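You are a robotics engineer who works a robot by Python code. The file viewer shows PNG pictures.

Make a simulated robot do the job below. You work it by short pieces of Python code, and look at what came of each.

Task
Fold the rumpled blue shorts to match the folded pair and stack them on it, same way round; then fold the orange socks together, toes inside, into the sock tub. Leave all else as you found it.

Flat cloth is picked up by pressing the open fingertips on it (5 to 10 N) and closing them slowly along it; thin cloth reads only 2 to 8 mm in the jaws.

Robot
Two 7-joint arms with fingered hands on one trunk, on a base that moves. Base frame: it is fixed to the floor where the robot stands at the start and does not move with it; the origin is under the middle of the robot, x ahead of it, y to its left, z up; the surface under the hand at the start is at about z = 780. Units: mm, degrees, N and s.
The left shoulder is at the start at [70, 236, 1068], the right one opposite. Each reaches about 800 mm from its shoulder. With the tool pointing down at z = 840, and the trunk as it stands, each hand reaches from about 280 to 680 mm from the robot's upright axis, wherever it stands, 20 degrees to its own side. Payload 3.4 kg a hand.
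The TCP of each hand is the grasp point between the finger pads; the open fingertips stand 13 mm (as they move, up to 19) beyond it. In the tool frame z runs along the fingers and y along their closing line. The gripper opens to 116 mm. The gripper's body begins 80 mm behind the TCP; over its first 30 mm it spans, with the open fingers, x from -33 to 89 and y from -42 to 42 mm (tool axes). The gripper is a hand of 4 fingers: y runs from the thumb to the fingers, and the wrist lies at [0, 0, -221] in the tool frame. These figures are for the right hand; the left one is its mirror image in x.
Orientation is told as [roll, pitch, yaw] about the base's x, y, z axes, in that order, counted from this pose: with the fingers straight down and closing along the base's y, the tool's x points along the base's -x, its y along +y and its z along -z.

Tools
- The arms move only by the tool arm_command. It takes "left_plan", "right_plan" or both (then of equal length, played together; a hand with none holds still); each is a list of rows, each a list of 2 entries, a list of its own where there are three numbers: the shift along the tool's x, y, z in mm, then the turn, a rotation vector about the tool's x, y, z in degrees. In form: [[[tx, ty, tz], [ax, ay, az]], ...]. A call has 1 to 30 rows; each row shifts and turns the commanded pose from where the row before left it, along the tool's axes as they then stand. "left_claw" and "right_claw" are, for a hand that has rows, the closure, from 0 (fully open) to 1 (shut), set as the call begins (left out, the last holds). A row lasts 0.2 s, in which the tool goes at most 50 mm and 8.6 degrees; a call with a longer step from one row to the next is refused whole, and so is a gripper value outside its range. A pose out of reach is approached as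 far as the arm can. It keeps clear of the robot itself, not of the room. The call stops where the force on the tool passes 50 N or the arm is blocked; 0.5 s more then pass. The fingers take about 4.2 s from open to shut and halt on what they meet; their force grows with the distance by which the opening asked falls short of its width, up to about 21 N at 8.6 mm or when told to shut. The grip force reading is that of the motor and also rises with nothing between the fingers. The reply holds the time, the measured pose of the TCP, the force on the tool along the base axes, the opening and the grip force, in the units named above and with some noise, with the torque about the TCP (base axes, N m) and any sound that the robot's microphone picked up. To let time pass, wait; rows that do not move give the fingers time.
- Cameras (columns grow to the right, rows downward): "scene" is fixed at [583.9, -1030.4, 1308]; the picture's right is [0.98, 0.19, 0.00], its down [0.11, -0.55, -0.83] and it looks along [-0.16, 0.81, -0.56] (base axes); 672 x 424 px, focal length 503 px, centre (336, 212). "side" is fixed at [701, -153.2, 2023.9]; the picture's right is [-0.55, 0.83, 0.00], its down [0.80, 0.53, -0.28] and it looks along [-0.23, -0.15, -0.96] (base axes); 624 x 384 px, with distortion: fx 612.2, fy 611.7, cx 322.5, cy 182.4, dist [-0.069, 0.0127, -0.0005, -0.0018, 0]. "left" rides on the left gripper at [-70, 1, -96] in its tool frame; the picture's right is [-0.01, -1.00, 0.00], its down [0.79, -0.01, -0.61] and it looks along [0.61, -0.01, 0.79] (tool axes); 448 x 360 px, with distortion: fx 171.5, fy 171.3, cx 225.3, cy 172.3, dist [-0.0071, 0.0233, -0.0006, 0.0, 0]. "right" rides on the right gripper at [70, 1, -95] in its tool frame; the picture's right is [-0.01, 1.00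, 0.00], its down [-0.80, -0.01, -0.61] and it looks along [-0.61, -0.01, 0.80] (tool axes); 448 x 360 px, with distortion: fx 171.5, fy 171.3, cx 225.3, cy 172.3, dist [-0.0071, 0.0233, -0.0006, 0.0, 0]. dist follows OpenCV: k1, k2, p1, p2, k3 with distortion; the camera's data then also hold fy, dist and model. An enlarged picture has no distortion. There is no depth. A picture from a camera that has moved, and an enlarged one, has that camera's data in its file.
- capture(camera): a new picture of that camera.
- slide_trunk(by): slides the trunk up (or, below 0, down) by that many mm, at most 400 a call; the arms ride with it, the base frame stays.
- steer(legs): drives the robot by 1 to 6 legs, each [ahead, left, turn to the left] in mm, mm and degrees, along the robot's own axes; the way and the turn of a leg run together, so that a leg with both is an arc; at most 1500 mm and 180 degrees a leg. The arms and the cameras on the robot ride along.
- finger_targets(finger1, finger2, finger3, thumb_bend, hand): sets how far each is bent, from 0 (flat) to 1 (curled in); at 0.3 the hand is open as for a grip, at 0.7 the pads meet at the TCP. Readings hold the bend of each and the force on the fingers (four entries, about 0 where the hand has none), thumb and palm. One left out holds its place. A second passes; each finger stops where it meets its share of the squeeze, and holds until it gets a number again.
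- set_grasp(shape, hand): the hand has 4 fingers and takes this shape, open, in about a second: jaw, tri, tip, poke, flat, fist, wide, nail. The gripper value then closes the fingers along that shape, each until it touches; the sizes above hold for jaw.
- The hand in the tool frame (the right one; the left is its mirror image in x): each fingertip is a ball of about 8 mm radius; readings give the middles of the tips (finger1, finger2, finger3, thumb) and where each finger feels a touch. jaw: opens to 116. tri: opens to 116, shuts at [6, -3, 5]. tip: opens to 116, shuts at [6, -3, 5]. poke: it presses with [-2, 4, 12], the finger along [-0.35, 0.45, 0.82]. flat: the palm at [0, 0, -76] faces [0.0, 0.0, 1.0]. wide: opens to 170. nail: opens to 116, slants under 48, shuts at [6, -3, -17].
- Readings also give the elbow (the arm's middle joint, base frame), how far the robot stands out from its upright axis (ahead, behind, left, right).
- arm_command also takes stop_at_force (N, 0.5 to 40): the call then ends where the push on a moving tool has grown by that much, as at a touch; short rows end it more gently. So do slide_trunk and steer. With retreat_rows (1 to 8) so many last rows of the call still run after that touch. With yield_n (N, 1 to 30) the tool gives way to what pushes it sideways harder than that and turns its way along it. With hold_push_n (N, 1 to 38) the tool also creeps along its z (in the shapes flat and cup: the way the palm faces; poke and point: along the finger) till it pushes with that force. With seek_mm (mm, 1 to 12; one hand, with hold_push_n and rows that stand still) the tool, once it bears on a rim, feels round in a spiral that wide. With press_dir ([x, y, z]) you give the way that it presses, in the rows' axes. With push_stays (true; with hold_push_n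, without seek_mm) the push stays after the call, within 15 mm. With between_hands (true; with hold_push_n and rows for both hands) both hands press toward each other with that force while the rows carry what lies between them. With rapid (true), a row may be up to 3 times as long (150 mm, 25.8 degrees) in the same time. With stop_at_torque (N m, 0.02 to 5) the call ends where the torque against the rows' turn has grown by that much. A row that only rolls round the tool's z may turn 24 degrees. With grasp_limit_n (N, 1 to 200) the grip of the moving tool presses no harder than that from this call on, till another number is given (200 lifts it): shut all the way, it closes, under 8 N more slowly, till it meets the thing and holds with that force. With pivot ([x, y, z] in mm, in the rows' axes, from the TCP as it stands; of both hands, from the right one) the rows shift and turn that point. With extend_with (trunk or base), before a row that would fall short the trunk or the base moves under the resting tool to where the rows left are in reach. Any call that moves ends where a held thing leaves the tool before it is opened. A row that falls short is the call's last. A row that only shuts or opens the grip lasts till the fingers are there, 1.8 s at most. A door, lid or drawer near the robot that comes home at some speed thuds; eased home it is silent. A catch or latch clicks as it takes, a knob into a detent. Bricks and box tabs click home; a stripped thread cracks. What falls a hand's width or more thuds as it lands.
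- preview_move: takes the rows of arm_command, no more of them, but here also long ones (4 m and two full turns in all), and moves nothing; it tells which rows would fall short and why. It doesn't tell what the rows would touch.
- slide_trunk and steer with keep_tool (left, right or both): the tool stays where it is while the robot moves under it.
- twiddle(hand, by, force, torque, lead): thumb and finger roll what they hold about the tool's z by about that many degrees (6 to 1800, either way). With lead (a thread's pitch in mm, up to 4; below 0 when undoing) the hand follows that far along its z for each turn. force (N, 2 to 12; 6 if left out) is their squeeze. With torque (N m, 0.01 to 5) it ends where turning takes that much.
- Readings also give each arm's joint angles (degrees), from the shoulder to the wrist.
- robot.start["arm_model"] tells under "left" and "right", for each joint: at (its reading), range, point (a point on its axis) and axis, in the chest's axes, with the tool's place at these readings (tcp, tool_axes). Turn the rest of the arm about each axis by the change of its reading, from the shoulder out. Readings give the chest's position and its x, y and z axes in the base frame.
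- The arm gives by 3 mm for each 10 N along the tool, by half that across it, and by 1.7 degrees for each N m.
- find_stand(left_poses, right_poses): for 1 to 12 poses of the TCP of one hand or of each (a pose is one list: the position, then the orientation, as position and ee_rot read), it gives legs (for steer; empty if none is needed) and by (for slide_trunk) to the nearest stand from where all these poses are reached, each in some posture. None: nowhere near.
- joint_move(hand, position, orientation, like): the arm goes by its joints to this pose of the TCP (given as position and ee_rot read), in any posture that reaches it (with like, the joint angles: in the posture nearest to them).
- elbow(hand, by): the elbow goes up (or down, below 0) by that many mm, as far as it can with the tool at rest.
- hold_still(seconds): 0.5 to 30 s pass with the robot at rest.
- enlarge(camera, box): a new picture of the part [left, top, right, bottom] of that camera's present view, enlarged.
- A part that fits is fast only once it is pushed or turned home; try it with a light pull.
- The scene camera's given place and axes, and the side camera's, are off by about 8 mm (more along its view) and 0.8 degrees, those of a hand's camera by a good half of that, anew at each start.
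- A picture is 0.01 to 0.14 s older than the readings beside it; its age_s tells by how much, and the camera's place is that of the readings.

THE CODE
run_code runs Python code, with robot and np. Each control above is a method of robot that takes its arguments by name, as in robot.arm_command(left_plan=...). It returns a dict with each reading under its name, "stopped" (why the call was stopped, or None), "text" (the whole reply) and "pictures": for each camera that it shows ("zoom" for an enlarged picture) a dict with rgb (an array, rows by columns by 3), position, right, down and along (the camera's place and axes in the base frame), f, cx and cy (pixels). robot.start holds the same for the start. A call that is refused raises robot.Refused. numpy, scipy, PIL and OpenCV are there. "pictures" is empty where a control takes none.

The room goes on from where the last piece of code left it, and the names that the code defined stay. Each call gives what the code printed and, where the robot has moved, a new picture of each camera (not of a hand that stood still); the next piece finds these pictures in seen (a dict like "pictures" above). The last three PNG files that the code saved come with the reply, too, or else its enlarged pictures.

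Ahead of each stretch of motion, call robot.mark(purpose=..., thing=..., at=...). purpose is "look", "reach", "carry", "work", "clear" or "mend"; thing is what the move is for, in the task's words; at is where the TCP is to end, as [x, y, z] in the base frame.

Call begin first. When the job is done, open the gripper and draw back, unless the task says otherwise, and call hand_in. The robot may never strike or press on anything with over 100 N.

Request:
begin()

```text
The code runs in /workdir/runs/start0.
clock: 0.0
left_position: [510.9, -55.7, 1035.1]
left_ee_rot: [0.0, 0.0, 0.0]
left_ft_force: [0.0, 0.0, 0.0]
left_wrist_torque: [0.0, 0.0, 0.0]
left_gripper_width: 115.9
left_grip_force: 0.1
left_shape: jaw
left_bend: [0.3, 0.3, 0.3, 0.3]
left_finger forces: [0.0, 0.1, 0.0, 0.0, 0.0, 0.1]
left_fingertips: [[-19.7, 66.6, 5.3], [19.4, 65.7, 4.2], [19.6, -66.4, 4.6], [-19.4, -65.9, 5.2]]
left_joint angles: [121.2, -10.0, -107.6, 42.6, -52.8, 98.0, -39.5]
left_elbow: [301.0, 162.0, 1198.0]
right_position: [339.0, -366.5, 948.4]
right_ee_rot: [0.0, 0.0, 0.1]
right_ft_force: [0.0, 0.0, 0.0]
right_wrist_torque: [0.0, 0.0, 0.0]
right_gripper_width: 115.9
right_grip_force: 0.0
right_shape: jaw
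right_bend: [0.3, 0.3, 0.3, 0.3]
right_finger forces: [0.0, 0.0, 0.0, 0.0, 0.0, 0.0]
right_fingertips: [[19.0, 66.0, 5.7], [-19.1, 65.6, 4.8], [-18.7, -66.2, 4.7], [19.2, -66.4, 4.9]]
right_joint angles: [24.4, 107.9, -10.8, 126.2, 111.5, -91.7, -59.0]
right_elbow: [63.0, -498.0, 1151.0]
trunk travel left (down, up): [-575.0, 365.0]
robot x, y, heading: [1.6, -0.2, -0.1]
stands out: [610.0, 260.0, 300.0, 570.0]
chest position: [2.4, -1.9, 1067.8]
chest axes: [[1.0, 0.0, -0.0023], [0.0, 1.0, 0.0018], [0.0023, -0.0018, 1.0]]
at 0 s; pictures: scene, right, left, side
```

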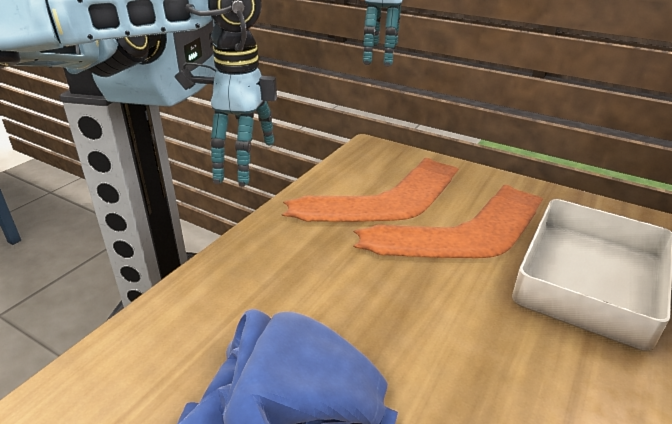

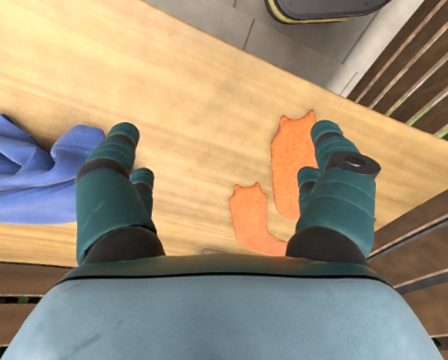

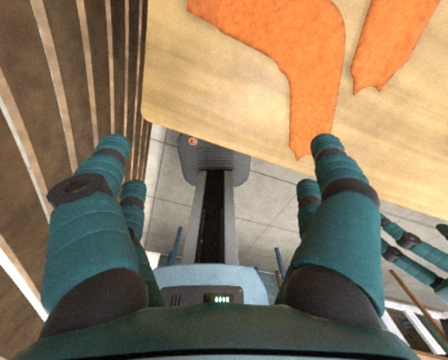

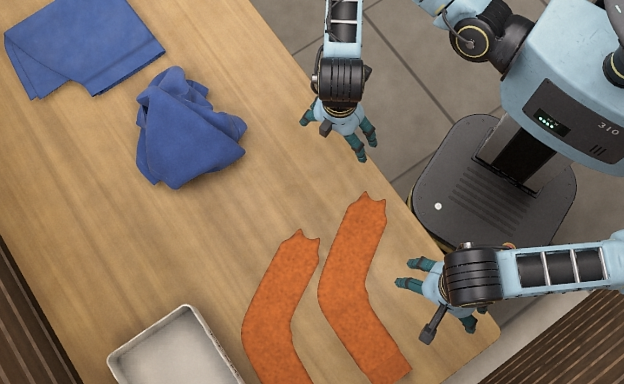

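```python
import numpy as np, cv2, json
from PIL import Image
st=robot.start
print(st.keys())
for k,p in st['pictures'].items():
    print(k,{a:(b if a!='rgb' else b.shape) for a,b in p.items()})
print(st['arm_model'])
r=robot.enlarge(camera='side',box=[0,0,260,200])
Image.fromarray(r['pictures']['zoom']['rgb']).save('z1.png')
print({a:(b if a!='rgb' else b.shape) for a,b in r['pictures']['zoom'].items()})
r=robot.enlarge(camera='side',box=[0,0,180,120])
Image.fromarray(r['pictures']['zoom']['rgb']).save('z2.png')
r=robot.enlarge(camera='side',box=[110,50,270,200])
Image.fromarray(r['pictures']['zoom']['rgb']).save('z3.png')
```

```text
dict_keys(['stopped', 'text', 'clock', 'left_position', 'left_ee_rot', 'left_ft_force', 'left_wrist_torque', 'left_gripper_width', 'left_grip_force', 'left_shape', 'left_bend', 'left_finger forces', 'left_fingertips', 'left_joint angles', 'left_elbow', 'right_position', 'right_ee_rot', 'right_ft_force', 'right_wrist_torque', 'right_gripper_width', 'right_grip_force', 'right_shape', 'right_bend', 'right_finger forces', 'right_fingertips', 'right_joint angles', 'right_elbow', 'trunk travel left (down, up)', 'robot x, y, heading', 'stands out', 'chest position', 'chest axes', 'pictures', 'arm_model'])
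scene {'position': array([  583.9, -1030.4,  1308. ]), 'right': array([0.9809, 0.1945, 0.    ]), 'down': array([ 0.1086, -0.5479, -0.8295]), 'along': array([-0.1613,  0.8136, -0.5586]), 'f': 503.1, 'cx': 336.0, 'cy': 212.0, 'age_s': 0.093, 'rgb': (424, 672, 3)}
right {'position': array([ 268.6, -366.2, 1043.4]), 'right': array([7.1e-03, 1.0e+00, 7.0e-04]), 'down': array([ 0.7953, -0.006 ,  0.6062]), 'along': array([ 0.6062, -0.0037, -0.7953]), 'f': 171.5, 'cx': 225.3, 'cy': 172.3, 'fy': 171.3, 'dist': array([-0.0071,  0.0233, -0.0006,  0.    ,  0.    ]), 'model': 'radial', 'age_s': 0.089, 'rgb': (360, 448, 3)}
left {'position': array([ 581.2,  -55.2, 1131.3]), 'right': array([ 0.0101, -1.    , -0.0012]), 'down': array([-0.7944, -0.0088,  0.6073]), 'along': array([-0.6073, -0.0051, -0.7944]), 'f': 171.5, 'cx': 225.3, 'cy': 172.3, 'fy': 171.3, 'dist': array([-0.0071,  0.0233, -0.0006,  0.    ,  0.    ]), 'model': 'radial', 'age_s': 0.109, 'rgb': (360, 448, 3)}
side {'position': array([ 701. , -153.2, 2023.9]), 'right': array([-0.5521,  0.8338,  0.    ]), 'down': array([ 0.8013,  0.5306, -0.2763]), 'along': array([-0.2303, -0.1525, -0.9611]), 'f': 612.2, 'cx': 322.5, 'cy': 182.4, 'fy': 611.7, 'dist': array([-0.069 ,  0.0127, -0.0005, -0.0018,  0.    ]), 'model': 'radial', 'age_s': 0.087, 'rgb': (384, 624, 3)}
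{'left': {'at': [121.18, -9.98, -107.58, 42.64, -52.83, 98.04, -39.51], 'range': [[-66.0, 170.0], [-23.0, 147.0], [-147.0, 147.0], [2.0, 144.0], [-164.0, 164.0], [-115.0, 115.0], [-172.0, 172.0]], 'point': [[67.6, 171.1, -0.1], [67.6, 238.0, -0.2], [136.6, 223.8, 41.8], [298.1, 163.9, 130.1], [375.3, 106.2, 161.3], [505.2, -51.3, 191.3], [505.5, -51.5, 136.3]], 'axis': [[0.0, -1.0, 0.0018], [-0.5198, 0.0015, 0.8543], [-0.8414, 0.1724, -0.5122], [0.5402, 0.296, -0.7877], [-0.6297, 0.7632, -0.145], [0.7713, 0.6365, 0.0011], [-0.0041, 0.0033, 1.0]], 'slides': [False, False, False, False, False, False, False], 'tcp': [506.2, -52.0, -30.2], 'tool_axes': [[-1.0, -0.0004, -0.0041], [-0.0003, 1.0, -0.0033], [0.0041, -0.0033, -1.0]]}, 'right': {'at': [24.39, 107.87, -10.81, 126.23, 111.52, -91.74, -59.0], 'range': [[-66.0, 170.0], [-23.0, 147.0], [-147.0, 147.0], [2.0, 144.0], [-164.0, 164.0], [-115.0, 115.0], [-172.0, 172.0]], 'point': [[67.6, -167.3, 0.5], [67.6, -234.2, 0.7], [57.1, -312.2, 23.7], [60.5, -496.0, 84.5], [157.0, -468.8, 98.3], [333.7, -362.3, 104.9], [333.9, -362.5, 49.9]], 'axis': [[0.0, -1.0, 0.0018], [-0.9098, -0.0007, -0.4151], [-0.1274, -0.9512, 0.2809], [-0.2175, 0.3031, 0.9278], [0.8559, 0.5161, 0.032], [0.5162, -0.8565, 0.0055], [0.0042, -0.0038, -1.0]], 'slides': [False, False, False, False, False, False, False], 'tcp': [334.6, -363.2, -116.5], 'tool_axes': [[-1.0, -0.0013, -0.0042], [-0.0013, 1.0, -0.0038], [0.0042, -0.0038, -1.0]]}}
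{'position': array([ 701. , -153.2, 2023.9]), 'right': array([-0.5521,  0.8338,  0.    ]), 'down': array([ 0.8013,  0.5306, -0.2763]), 'along': array([-0.2303, -0.1525, -0.9611]), 'f': 1143.1, 'cx': 638.0, 'cy': 348.3, 'age_s': 0.087, 'rgb': (382, 624, 3)}
at 0 s; pictures: z1.png, z2.png, z3.png
```

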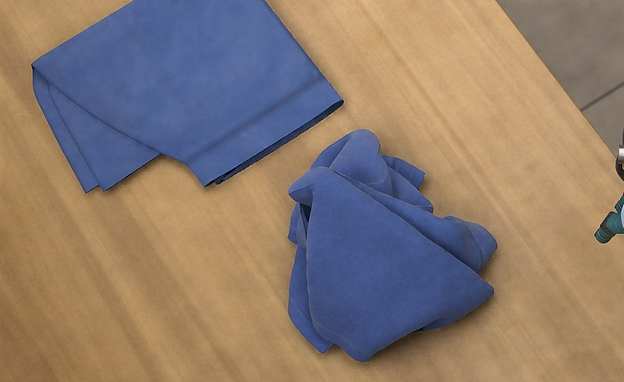

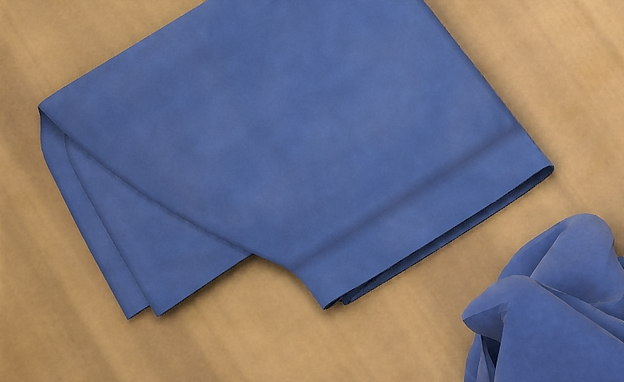

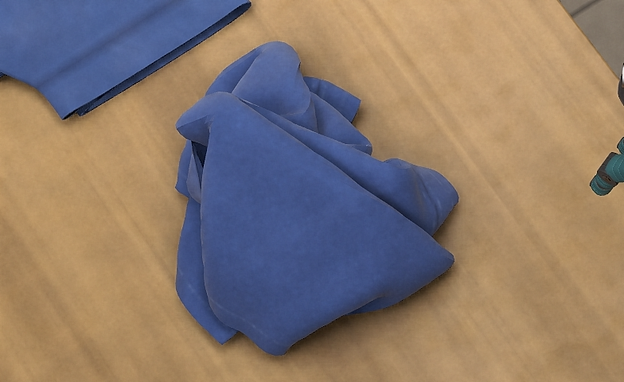

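```python
from scipy.spatial.transform import Rotation as Rot
def K_of(p):
    return np.array([[p['f'],0,p['cx']],[0,p.get('fy',p['f']),p['cy']],[0,0,1.]]), np.array(p.get('dist',np.zeros(5)),float)
def Rcam(p):
    return np.array([p['right'],p['down'],p['along']],float)
def proj(p,P):
    P=np.asarray(P,float); sh=P.shape[:-1]
    C=(P.reshape(-1,3)-np.asarray(p['position']))@Rcam(p).T
    K,d=K_of(p)
    z=np.where(C[:,2]>1e-3,C[:,2],1e-3)
    x=C[:,0]/z;y=C[:,1]/z;r2=x*x+y*y
    k=1+d[0]*r2+d[1]*r2*r2+d[4]*r2**3
    xd=x*k+2*d[2]*x*y+d[3]*(r2+2*x*x); yd=y*k+d[2]*(r2+2*y*y)+2*d[3]*x*y
    uv=np.stack([K[0,0]*xd+K[0,2],K[1,1]*yd+K[1,2]],-1)
    uv[(C[:,2]<1)|(r2>6)]=-1e4
    return uv.reshape(sh+(2,))
def ray(p,u,v):
    K,d=K_of(p)
    n=cv2.undistortPoints(np.array([[[u,v]]],float),K,d)[0,0]
    D=Rcam(p).T@np.array([n[0],n[1],1.]); return D/np.linalg.norm(D)
def unp(p,u,v,z=780.):
    D=ray(p,u,v);o=np.asarray(p['position'],float)
    return o+D*(z-o[2])/D[2]
def tri(obs):
    A=np.zeros((3,3));b=np.zeros(3)
    for p,u,v in obs:
        D=ray(p,u,v);M=np.eye(3)-np.outer(D,D);A+=M;b+=M@np.asarray(p['position'])
    X=np.linalg.solve(A,b)
    return X,[np.round(proj(p,X)-[u,v],1) for p,u,v in obs]
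def ortho(p,xr=(150,1100),yr=(-1150,250),s=1.0,z=780.,grid=100,fn=None):
    # picture: up = +x, right = -y (robot's view)
    xs=np.arange(xr[1],xr[0],-1/s); ys=np.arange(yr[1],yr[0],-1/s)
    X,Y=np.meshgrid(xs,ys,indexing='ij')
    uv=proj(p,np.stack([X,Y,np.full_like(X,z)],-1)).astype(np.float32)
    im=cv2.remap(np.ascontiguousarray(p['rgb']),uv[...,0],uv[...,1],cv2.INTER_CUBIC)
    if grid:
        ov=im.copy()
        for x in range(int(np.ceil(xr[0]/grid))*grid,xr[1],grid):
            r=int((xr[1]-x)*s);cv2.line(ov,(0,r),(im.shape[1],r),(255,255,255),1)
        for y in range(int(np.ceil(yr[0]/grid))*grid,yr[1],grid):
            c=int((yr[1]-y)*s);cv2.line(ov,(c,0),(c,im.shape[0]),(255,255,255),1)
        im=cv2.addWeighted(ov,0.3,im,0.7,0)
        for x in range(int(np.ceil(xr[0]/grid))*grid,xr[1],grid):
            r=int((xr[1]-x)*s);cv2.putText(im,str(x),(2,r-2),0,0.4,(255,255,0),1)
        for y in range(int(np.ceil(yr[0]/grid))*grid,yr[1],grid):
            c=int((yr[1]-y)*s);cv2.putText(im,str(y),(c+2,12),0,0.4,(255,255,0),1)
    if fn: Image.fromarray(im).save(fn)
    return im
P0=st['pictures']
ortho(P0['side'],s=0.8,fn='o1.png');ortho(P0['scene'],s=0.8,fn='o2.png');ortho(P0['right'],s=0.8,fn='o3.png')
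```

```text
at 0 s; pictures: o1.png, o2.png, o3.png
```

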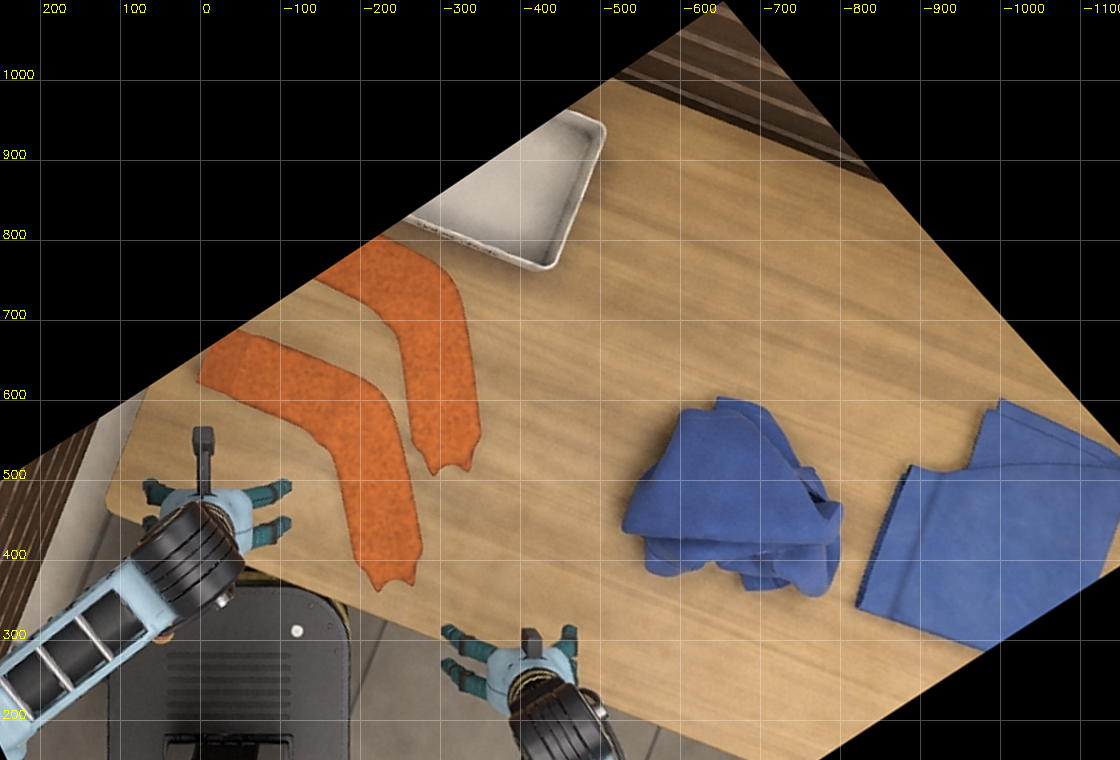

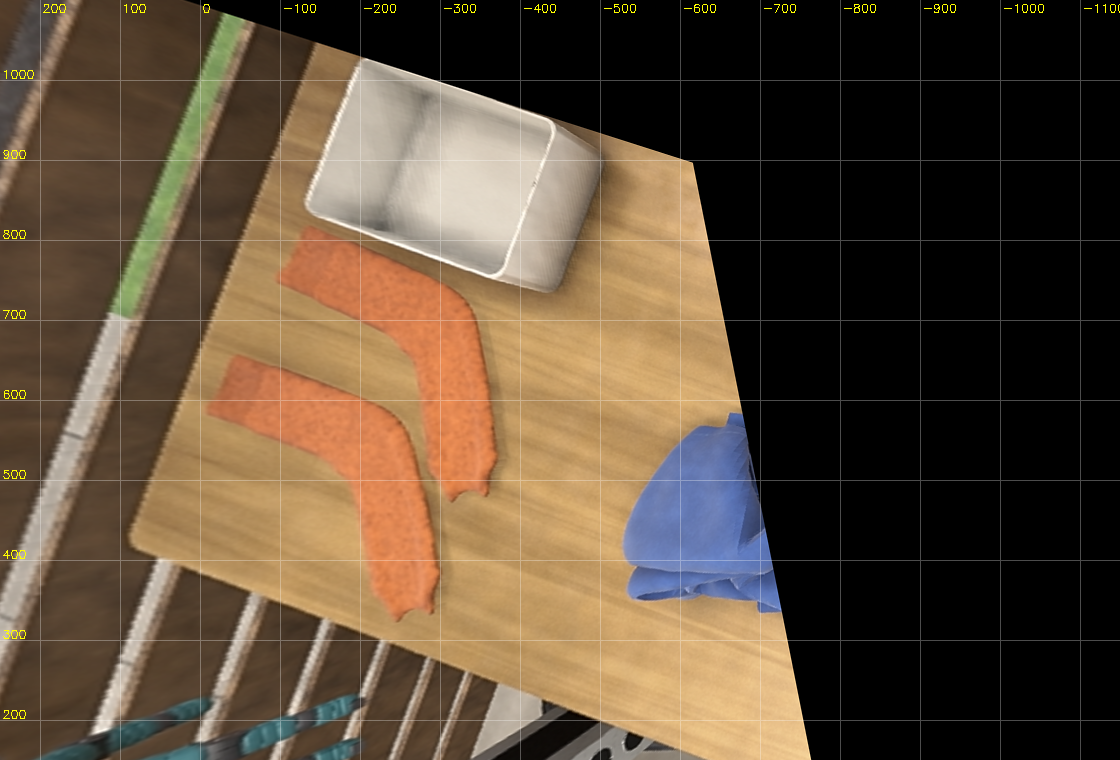

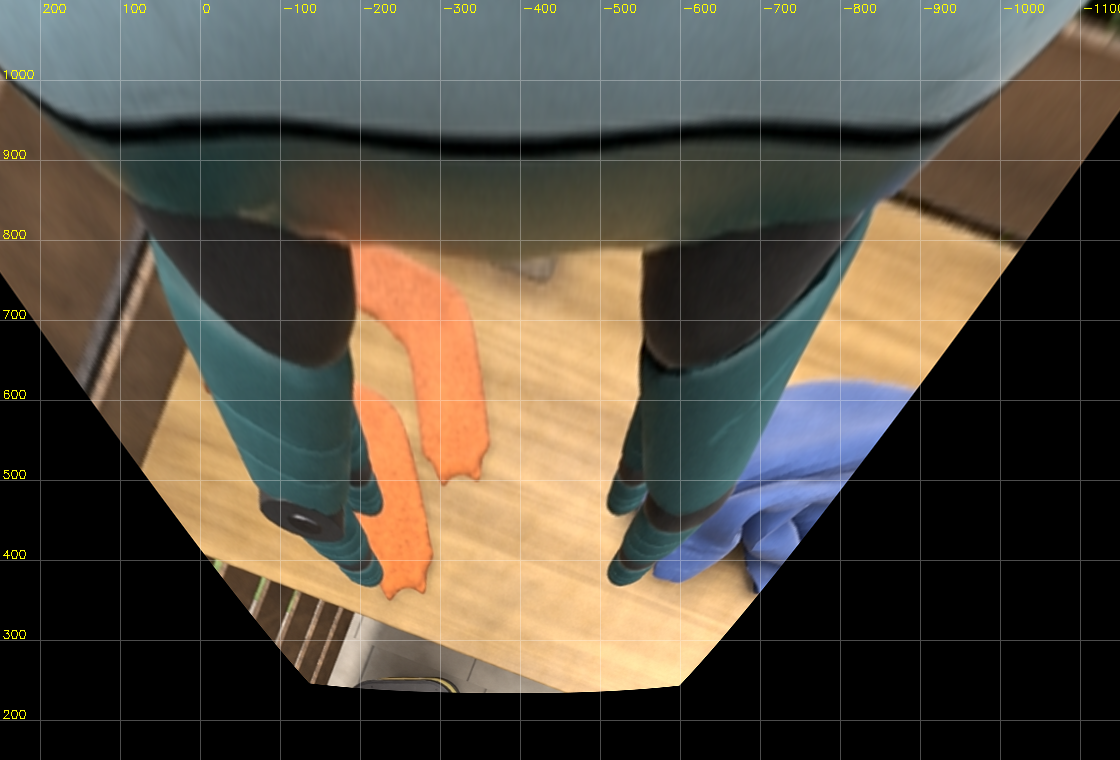

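```python
def zoom(cam,box,fn=None):
    r=robot.enlarge(camera=cam,box=[int(b) for b in box]); p=r['pictures']['zoom']
    if fn: Image.fromarray(p['rgb']).save(fn)
    return p
Z={}
Z['a']=zoom('side',[280,90,420,270],'z1.png')
Z['b']=zoom('side',[360,230,520,384],'z2.png')
Z['c']=zoom('scene',[190,20,440,270],'z3.png')
for k in Z: print(k,Z[k]['rgb'].shape,Z[k]['f'],Z[k]['cx'],Z[k]['cy'])
def Rof(rpy):
    return Rot.from_euler('xyz',rpy,degrees=True).as_matrix()@np.diag([-1.,1,-1])
def tips(s,h):
    R=Rof(s[h+'_ee_rot']);return np.array(s[h+'_position'])+np.array(s[h+'_fingertips'])@R.T
for h in ['left','right']:
    T=tips(st,h);print(h,T.round(1))
    for k in Z: print(k,proj(Z[k],T).round(1).tolist())
```

```text
a (382, 624, 3) 1292.9 253.5 196.0
b (382, 624, 3) 1485.5 22.5 -115.8
c (424, 672, 3) 853.3 371.6 325.6
left [[ 530.6   10.9 1029.8]
 [ 491.5   10.  1030.9]
 [ 491.3 -122.1 1030.5]
 [ 530.3 -121.6 1029.9]]
a [[561.4, 496.3], [586.4, 451.3], [437.0, 355.2], [411.0, 398.0]]
b [[376.2, 229.2], [405.0, 177.6], [233.4, 67.1], [203.5, 116.3]]
c [[498.4, 34.0], [465.4, 31.5], [452.2, 65.1], [488.9, 67.7]]
right [[ 319.9 -300.5  942.7]
 [ 358.  -300.9  943.6]
 [ 357.8 -432.7  943.7]
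 [ 319.9 -432.9  943.5]]
a [[352.0, 100.6], [328.7, 133.9], [205.0, 56.9], [228.2, 24.2]]
b [[135.7, -225.4], [108.8, -187.1], [-33.3, -275.7], [-6.5, -313.1]]
c [[252.8, 198.1], [290.0, 200.7], [247.6, 267.0], [205.3, 263.1]]
at 0 s; pictures: z1.png, z2.png, z3.png
```

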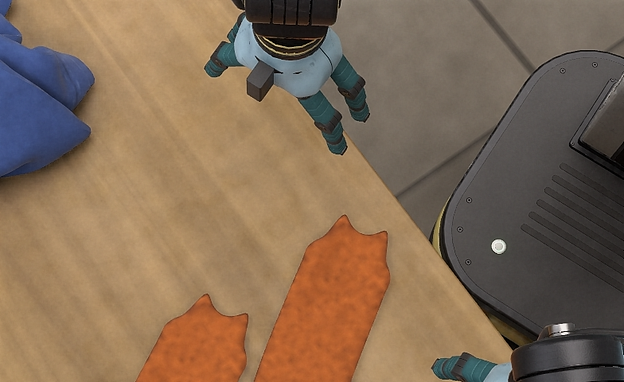

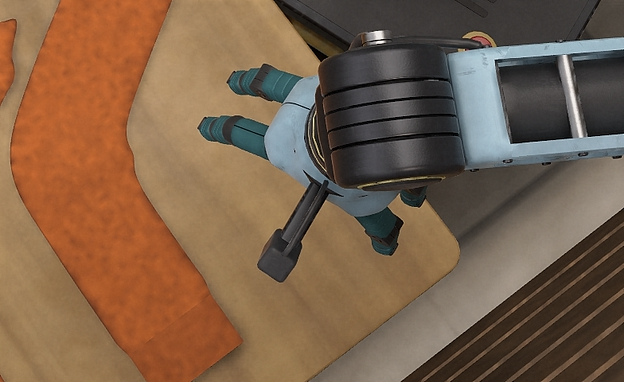

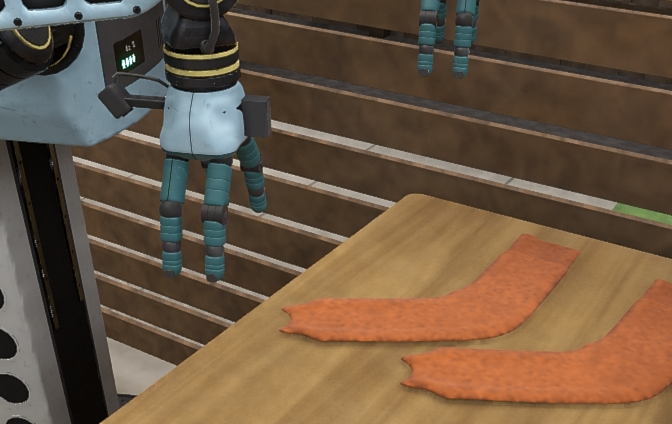

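```python
Z['d']=zoom('side',[290,105,390,170],'z1.png')
Z['e']=zoom('side',[385,245,505,345],'z2.png')
Z['f']=zoom('scene',[195,110,385,260],'z3.png')
for h in ['left','right']:
    T=tips(st,h)
    for k in 'def': print(h,k,proj(Z[k],T).round(1).tolist())
```

```text
left d [[1063.1, 1287.4], [1132.5, 1162.7], [718.1, 896.1], [646.0, 1014.7]]
left e [[394.2, 297.3], [438.6, 217.6], [173.7, 47.2], [127.6, 123.0]]
left f [[677.3, -197.7], [622.4, -201.9], [600.3, -145.9], [661.5, -141.6]]
right d [[482.3, 189.7], [417.5, 282.2], [74.3, 68.4], [138.9, -22.1]]
right e [[22.9, -404.4], [-18.5, -345.3], [-237.9, -482.0], [-196.6, -539.8]]
right f [[268.0, 75.8], [330.0, 80.2], [259.4, 190.7], [188.8, 184.1]]
at 0 s; pictures: z1.png, z2.png, z3.png
```

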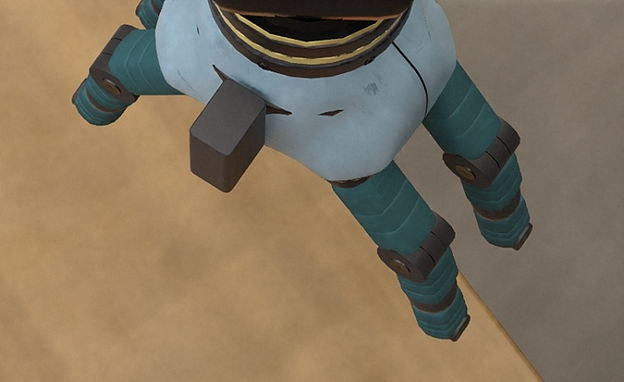

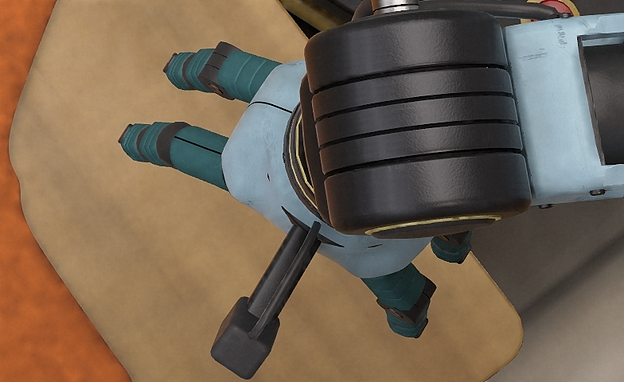

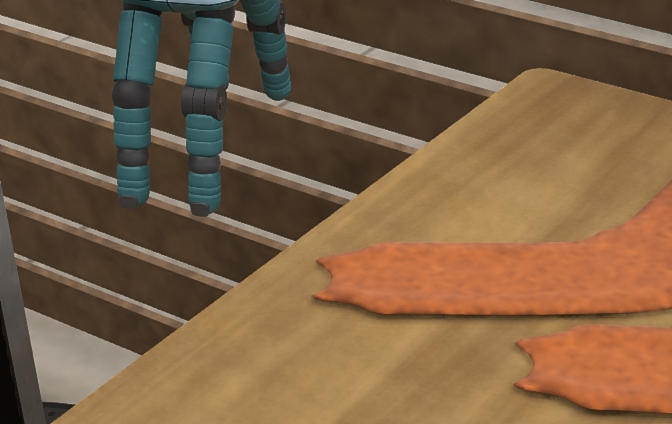

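```python
Z['g']=zoom('right',[210,90,350,230],'z1.png')
Z['h']=zoom('left',[130,0,410,180],'z2.png')
Z['i']=zoom('scene',[340,20,560,230],'z3.png')
```

```text
at 0 s; pictures: z1.png, z2.png, z3.png
```

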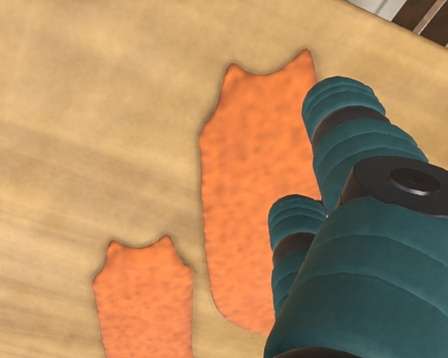

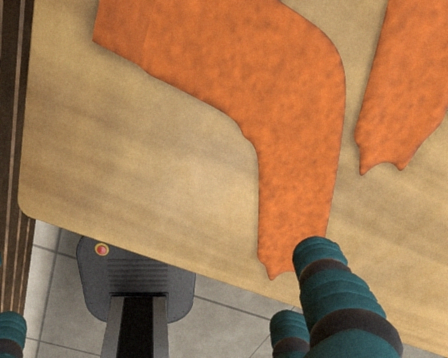

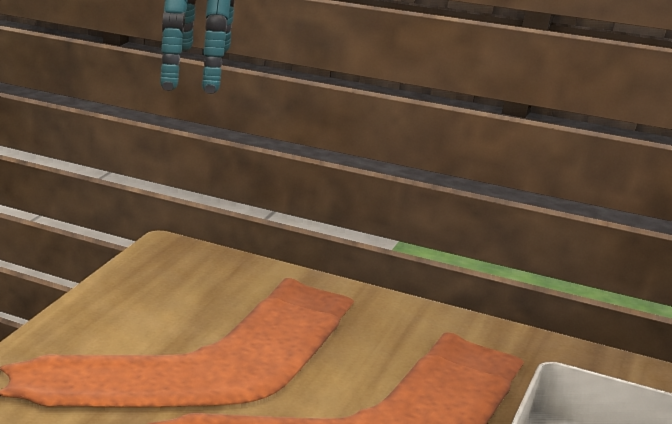

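```python
from scipy.optimize import least_squares
CAL={c:np.zeros(6) for c in ['side','scene','left','right']}
def fix(p,cam,c=None):
    c=CAL[cam] if c is None else c
    q=dict(p);R=Rcam(p)
    q['position']=np.asarray(p['position'],float)+R.T@c[:3]
    R2=Rot.from_rotvec(np.radians(c[3:])).as_matrix()@R
    q['right'],q['down'],q['along']=R2
    return q
TL,TR=tips(st,'left'),tips(st,'right')
known=[('side',Z['d'],TR[0],(505,228),5),('side',Z['d'],TR[1],(441,319),5),('side',Z['d'],TR[2],(97,104),5),
('side',Z['e'],TL[0],(407,320),5),('side',Z['e'],TL[2],(184,71),5),('side',Z['e'],TL[3],(140,143),5),
('scene',Z['f'],TR[2],(204,198),3),('scene',Z['f'],TR[3],(134,191),3),('scene',Z['f'],TR[1],(276,85),3),
('scene',Z['i'],TL[2],(170,80),3),('scene',Z['i'],TL[3],(212,83),3)]
shared={'A1':[('side',Z['a'],(386,232)),('scene',Z['f'],(317,261)),('right',Z['g'],(307,49)),('left',Z['h'],(272,279))],
'A2':[('side',Z['a'],(344,215)),('scene',Z['f'],(313,296)),('right',Z['g'],(233,64))],
'B1':[('side',Z['a'],(247,314)),('scene',Z['f'],(517,342)),('right',Z['g'],(167,236)),('left',Z['h'],(362,175))],
'B2':[('side',Z['a'],(207,294)),('scene',Z['f'],(515,385)),('right',Z['g'],(111,241)),('left',Z['h'],(402,170))],
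'Ac':[('side',Z['b'],(242,342)),('scene',Z['i'],(287,278)),('left',Z['h'],(94,41))]}
cams=['side','scene','left','right']
def bundle(verbose=True):
    names=list(shared)
    x0=np.concatenate([np.concatenate([CAL[c] for c in cams])]+[tri([(fix(p,c),*uv) for c,p,uv in shared[n]])[0] for n in names])
    def res(x):
        C={c:x[6*i:6*i+6] for i,c in enumerate(cams)};r=[]
        for c in cams:
            k=1 if c in('side','scene') else 0.55
            r+=list(C[c]/(k*np.array([8,8,14,.8,.8,.8])))
        for c,p,P,uv,s in known: r+=list((proj(fix(p,c,C[c]),P)-uv)/s)
        for j,n in enumerate(names):
            P=x[24+3*j:27+3*j]
            for c,p,uv in shared[n]: r+=list((proj(fix(p,c,C[c]),P)-uv)/1.5)
            r.append((P[2]-783)/6)
        return np.array(r)
    s=least_squares(res,x0)
    for i,c in enumerate(cams): CAL[c]=s.x[6*i:6*i+6]
    if verbose:
        print({c:CAL[c].round(2) for c in cams});print({n:s.x[24+3*j:27+3*j].round(1) for j,n in enumerate(names)});print(np.round(s.fun,1))
bundle()
ortho(fix(P0['side'],'side'),s=0.8,fn='o1.png',yr=(-1250,150));ortho(fix(P0['scene'],'scene'),s=0.8,fn='o2.png',yr=(-1250,150));ortho(fix(P0['left'],'left'),s=0.8,fn='o3.png',yr=(-1000,400),xr=(-150,800))
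```

```text
{'side': array([-2.75, -1.59, -6.79, -0.46,  0.22,  0.36]), 'scene': array([10.23, -1.24, 12.42, -0.23, -1.2 , -0.24]), 'left': array([ 2.38, -1.49, -0.44, -0.05,  0.23, -0.48]), 'right': array([-0.32,  3.74, -2.08,  0.24, -0.03,  0.04])}
{'A1': array([ 354.2, -233.8,  780.8]), 'A2': array([ 362.8, -276.8,  781.8]), 'B1': array([ 501.1, -301.9,  781.3]), 'B2': array([ 506.4, -346.1,  781.4]), 'Ac': array([617. ,  -3.1, 784.7])}
[-0.3 -0.2 -0.5 -0.6  0.3  0.4  1.3 -0.2  0.9 -0.3 -1.5 -0.3  0.5 -0.3
 -0.1 -0.1  0.5 -1.1 -0.1  0.8 -0.3  0.5 -0.1  0.1 -0.1 -0.2 -0.3 -0.1
  0.6  0.  -0.6  0.2  0.3 -0.2 -0.2  0.4  0.2 -0.  -0.6  0.1  1.1  0.1
 -0.4 -0.2  0.3 -0.1 -0.4 -0.2  0.3  0.   0.2 -0.1 -0.2  0.3 -0.4  0.4
  0.1 -0.1 -0.1 -0.2  0.1 -0.2 -0.1  0.1 -0.1 -0.1 -0.2  0.  -0.2  0.
 -0.3 -0.3 -0.1 -0.1  0.1  0.2  0.3 -0.1  0.2 -0.3  0.5  0.  -0.4  0.1
  0.5 -0.5  0.3]
at 0 s; pictures: o1.png, o2.png, o3.png
```

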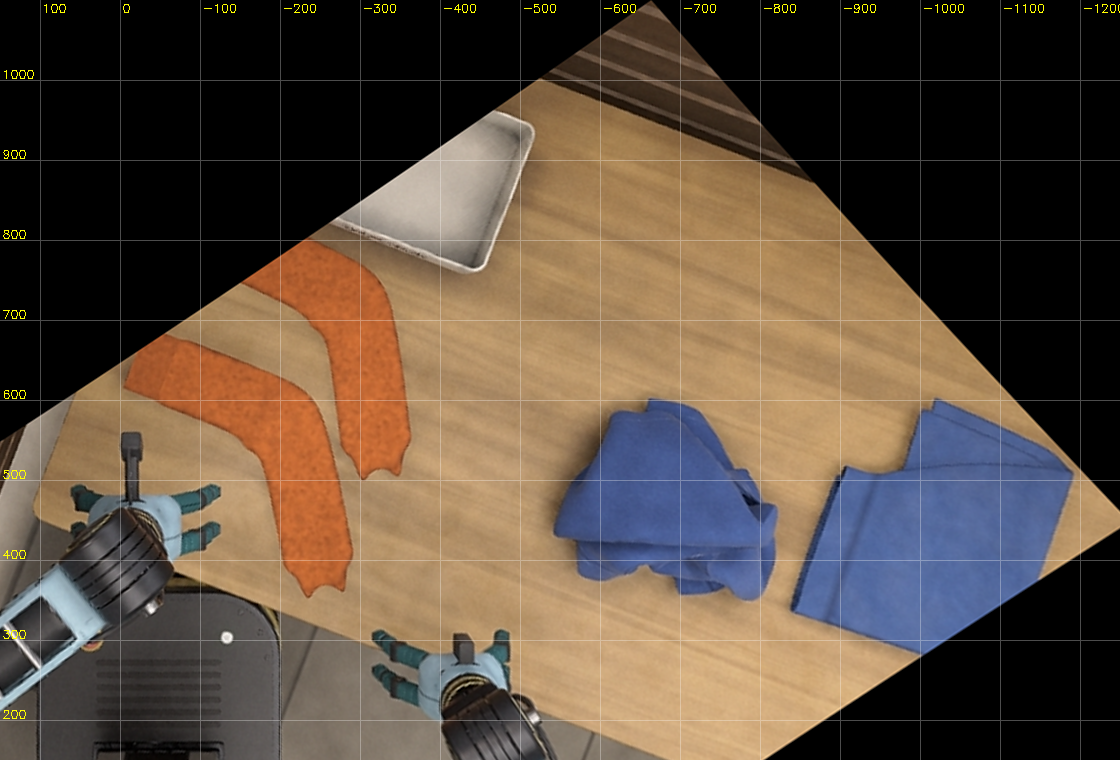

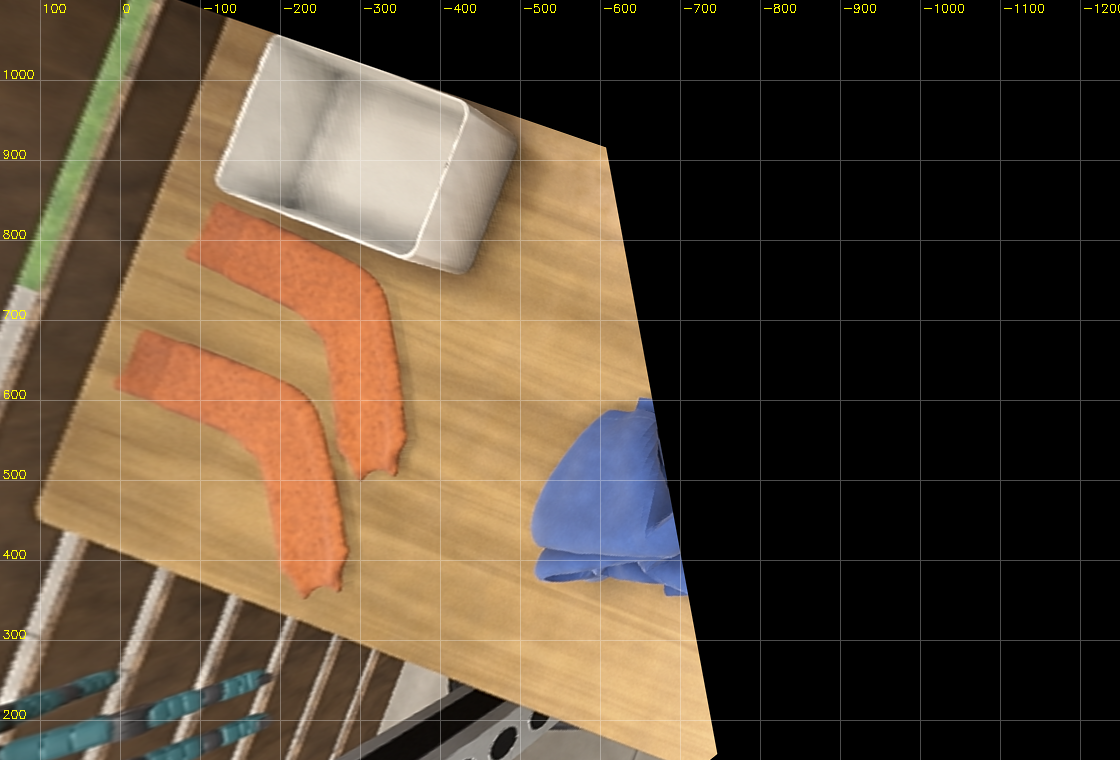

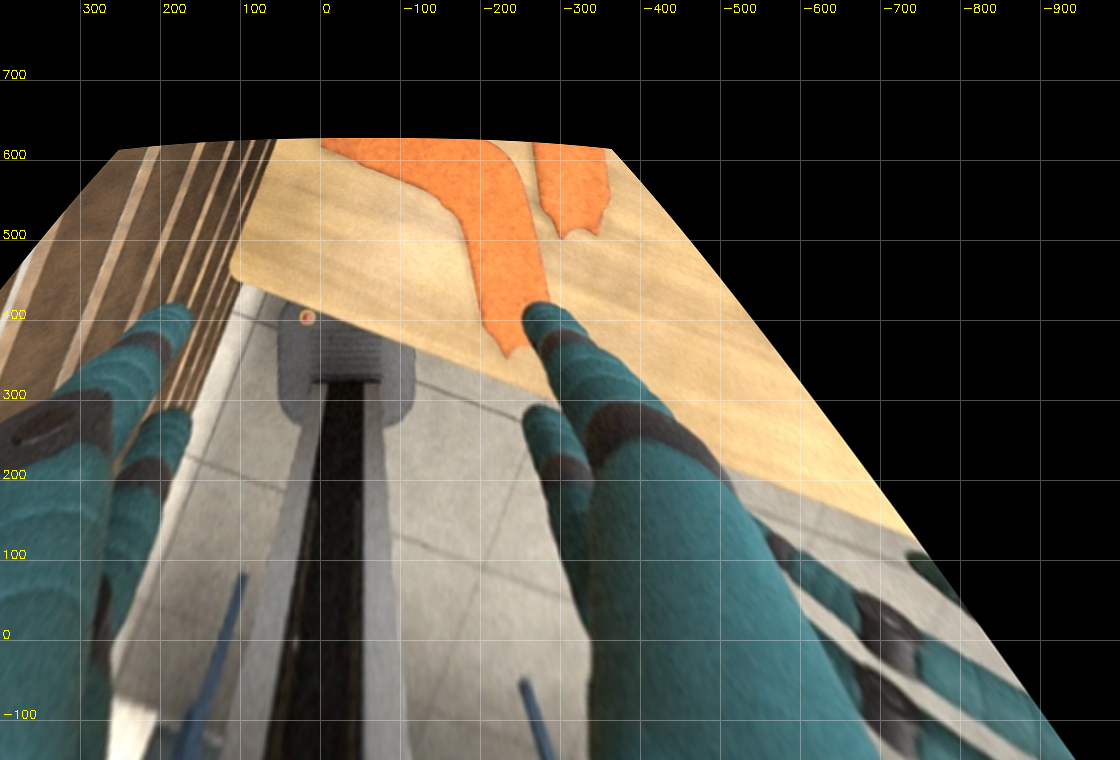

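```python
TH=-21.0
RT=Rot.from_euler('z',TH,degrees=True).as_matrix()
def T2B(P): return np.asarray(P,float)@RT.T
def B2T(P): return np.asarray(P,float)@RT
def tortho(p,xr=(300,1150),yr=(-1100,350),s=0.8,z=780.,grid=100,fn=None,marks=None):
    xs=np.arange(xr[1],xr[0],-1/s); ys=np.arange(yr[1],yr[0],-1/s)
    X,Y=np.meshgrid(xs,ys,indexing='ij')
    uv=proj(p,T2B(np.stack([X,Y,np.full_like(X,z)],-1))).astype(np.float32)
    im=cv2.remap(np.ascontiguousarray(p['rgb']),uv[...,0],uv[...,1],cv2.INTER_CUBIC)
    if grid:
        ov=im.copy()
        gx=range(int(np.ceil(xr[0]/grid))*grid,int(xr[1]),grid);gy=range(int(np.ceil(yr[0]/grid))*grid,int(yr[1]),grid)
        for x in gx:
            r=int((xr[1]-x)*s);cv2.line(ov,(0,r),(im.shape[1],r),(255,255,255),1)
        for y in gy:
            c=int((yr[1]-y)*s);cv2.line(ov,(c,0),(c,im.shape[0]),(255,255,255),1)
        im=cv2.addWeighted(ov,0.22,im,0.78,0)
        for x in gx:
            r=int((xr[1]-x)*s);cv2.putText(im,str(x),(2,r-2),0,0.4,(255,255,0),1)
        for y in gy:
            c=int((yr[1]-y)*s);cv2.putText(im,str(y),(c+2,12),0,0.4,(255,255,0),1)
    if marks is not None:
        for m in marks: cv2.circle(im,(int((yr[1]-m[1])*s),int((xr[1]-m[0])*s)),3,(255,0,0),-1)
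    if fn: Image.fromarray(im).save(fn)
    return im
def zf(cam,box,fn=None): return fix(zoom(cam,box,fn),cam)
def enh(im,g=0.6,lo=10,hi=190):
    x=np.clip((im.astype(float)-lo)/(hi-lo),0,1)**g; return (x*255).astype(np.uint8)
tortho(fix(P0['side'],'side'),fn='o1.png')
pz=zf('side',[0,0,180,115])
REF0=pz
tortho(pz,xr=(550,980),yr=(-1000,-600),s=2.2,grid=50,fn='o2.png',z=785)
pz=zf('side',[120,55,260,200])
tortho(pz,xr=(500,880),yr=(-680,-280),s=2.2,grid=50,fn='o3.png',z=800)
```

```text
at 0 s; pictures: o1.png, o2.png, o3.png
```

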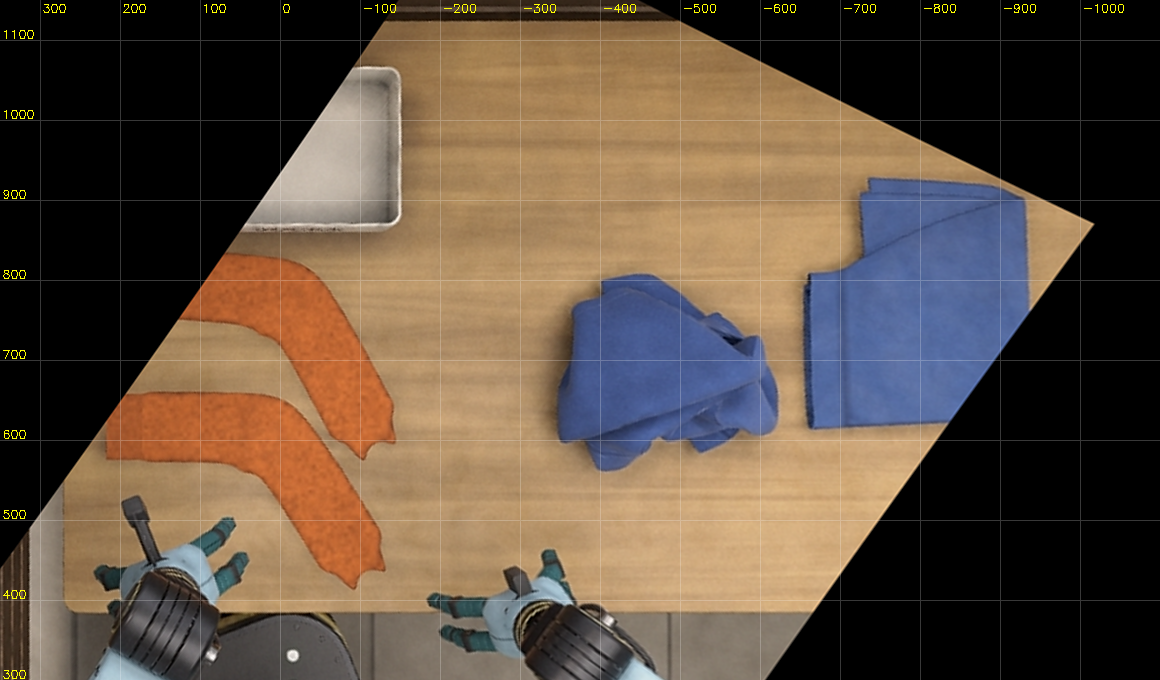

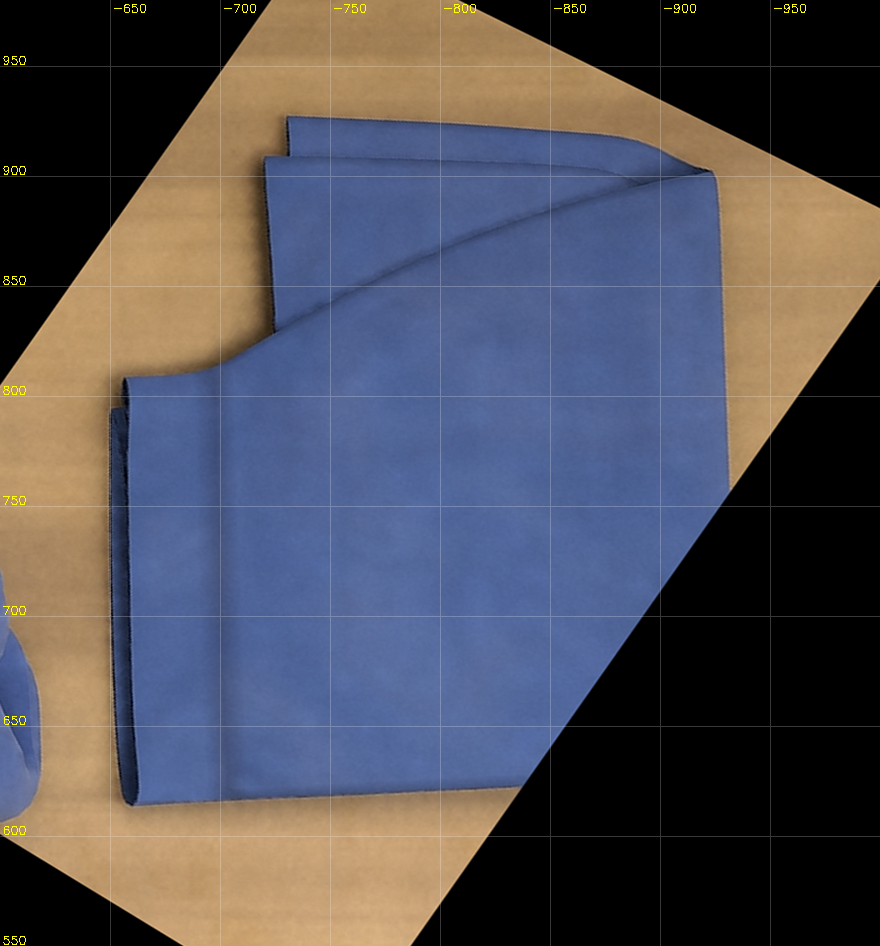

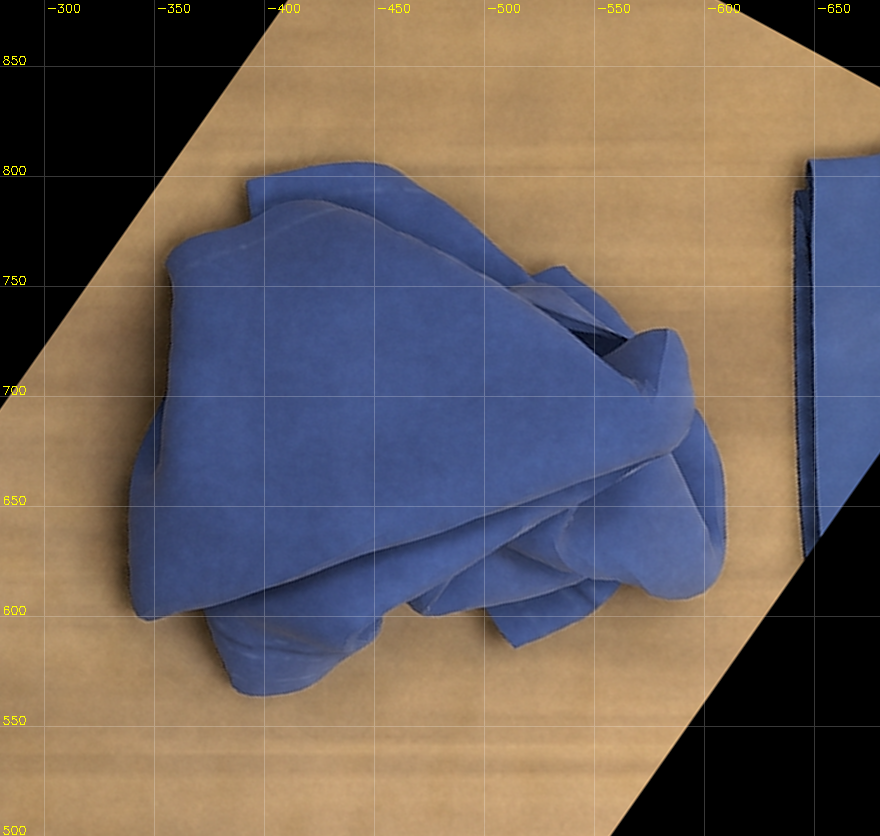

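```python
def zshow(cam,box,fn,up=1.6,g=0.9,lo=20,hi=170):
    p=zf(cam,box); im=enh(p['rgb'],g,lo,hi)
    Image.fromarray(cv2.resize(im,None,fx=up,fy=up,interpolation=cv2.INTER_CUBIC)).save(fn); return p
a=zshow('side',[130,60,234,124],'z1.png')
b=zshow('side',[130,110,260,195],'z2.png')
c=zshow('scene',[170,290,410,424],'z3.png',lo=30,hi=230)
```

```text
at 0 s; pictures: z1.png, z2.png, z3.png
```

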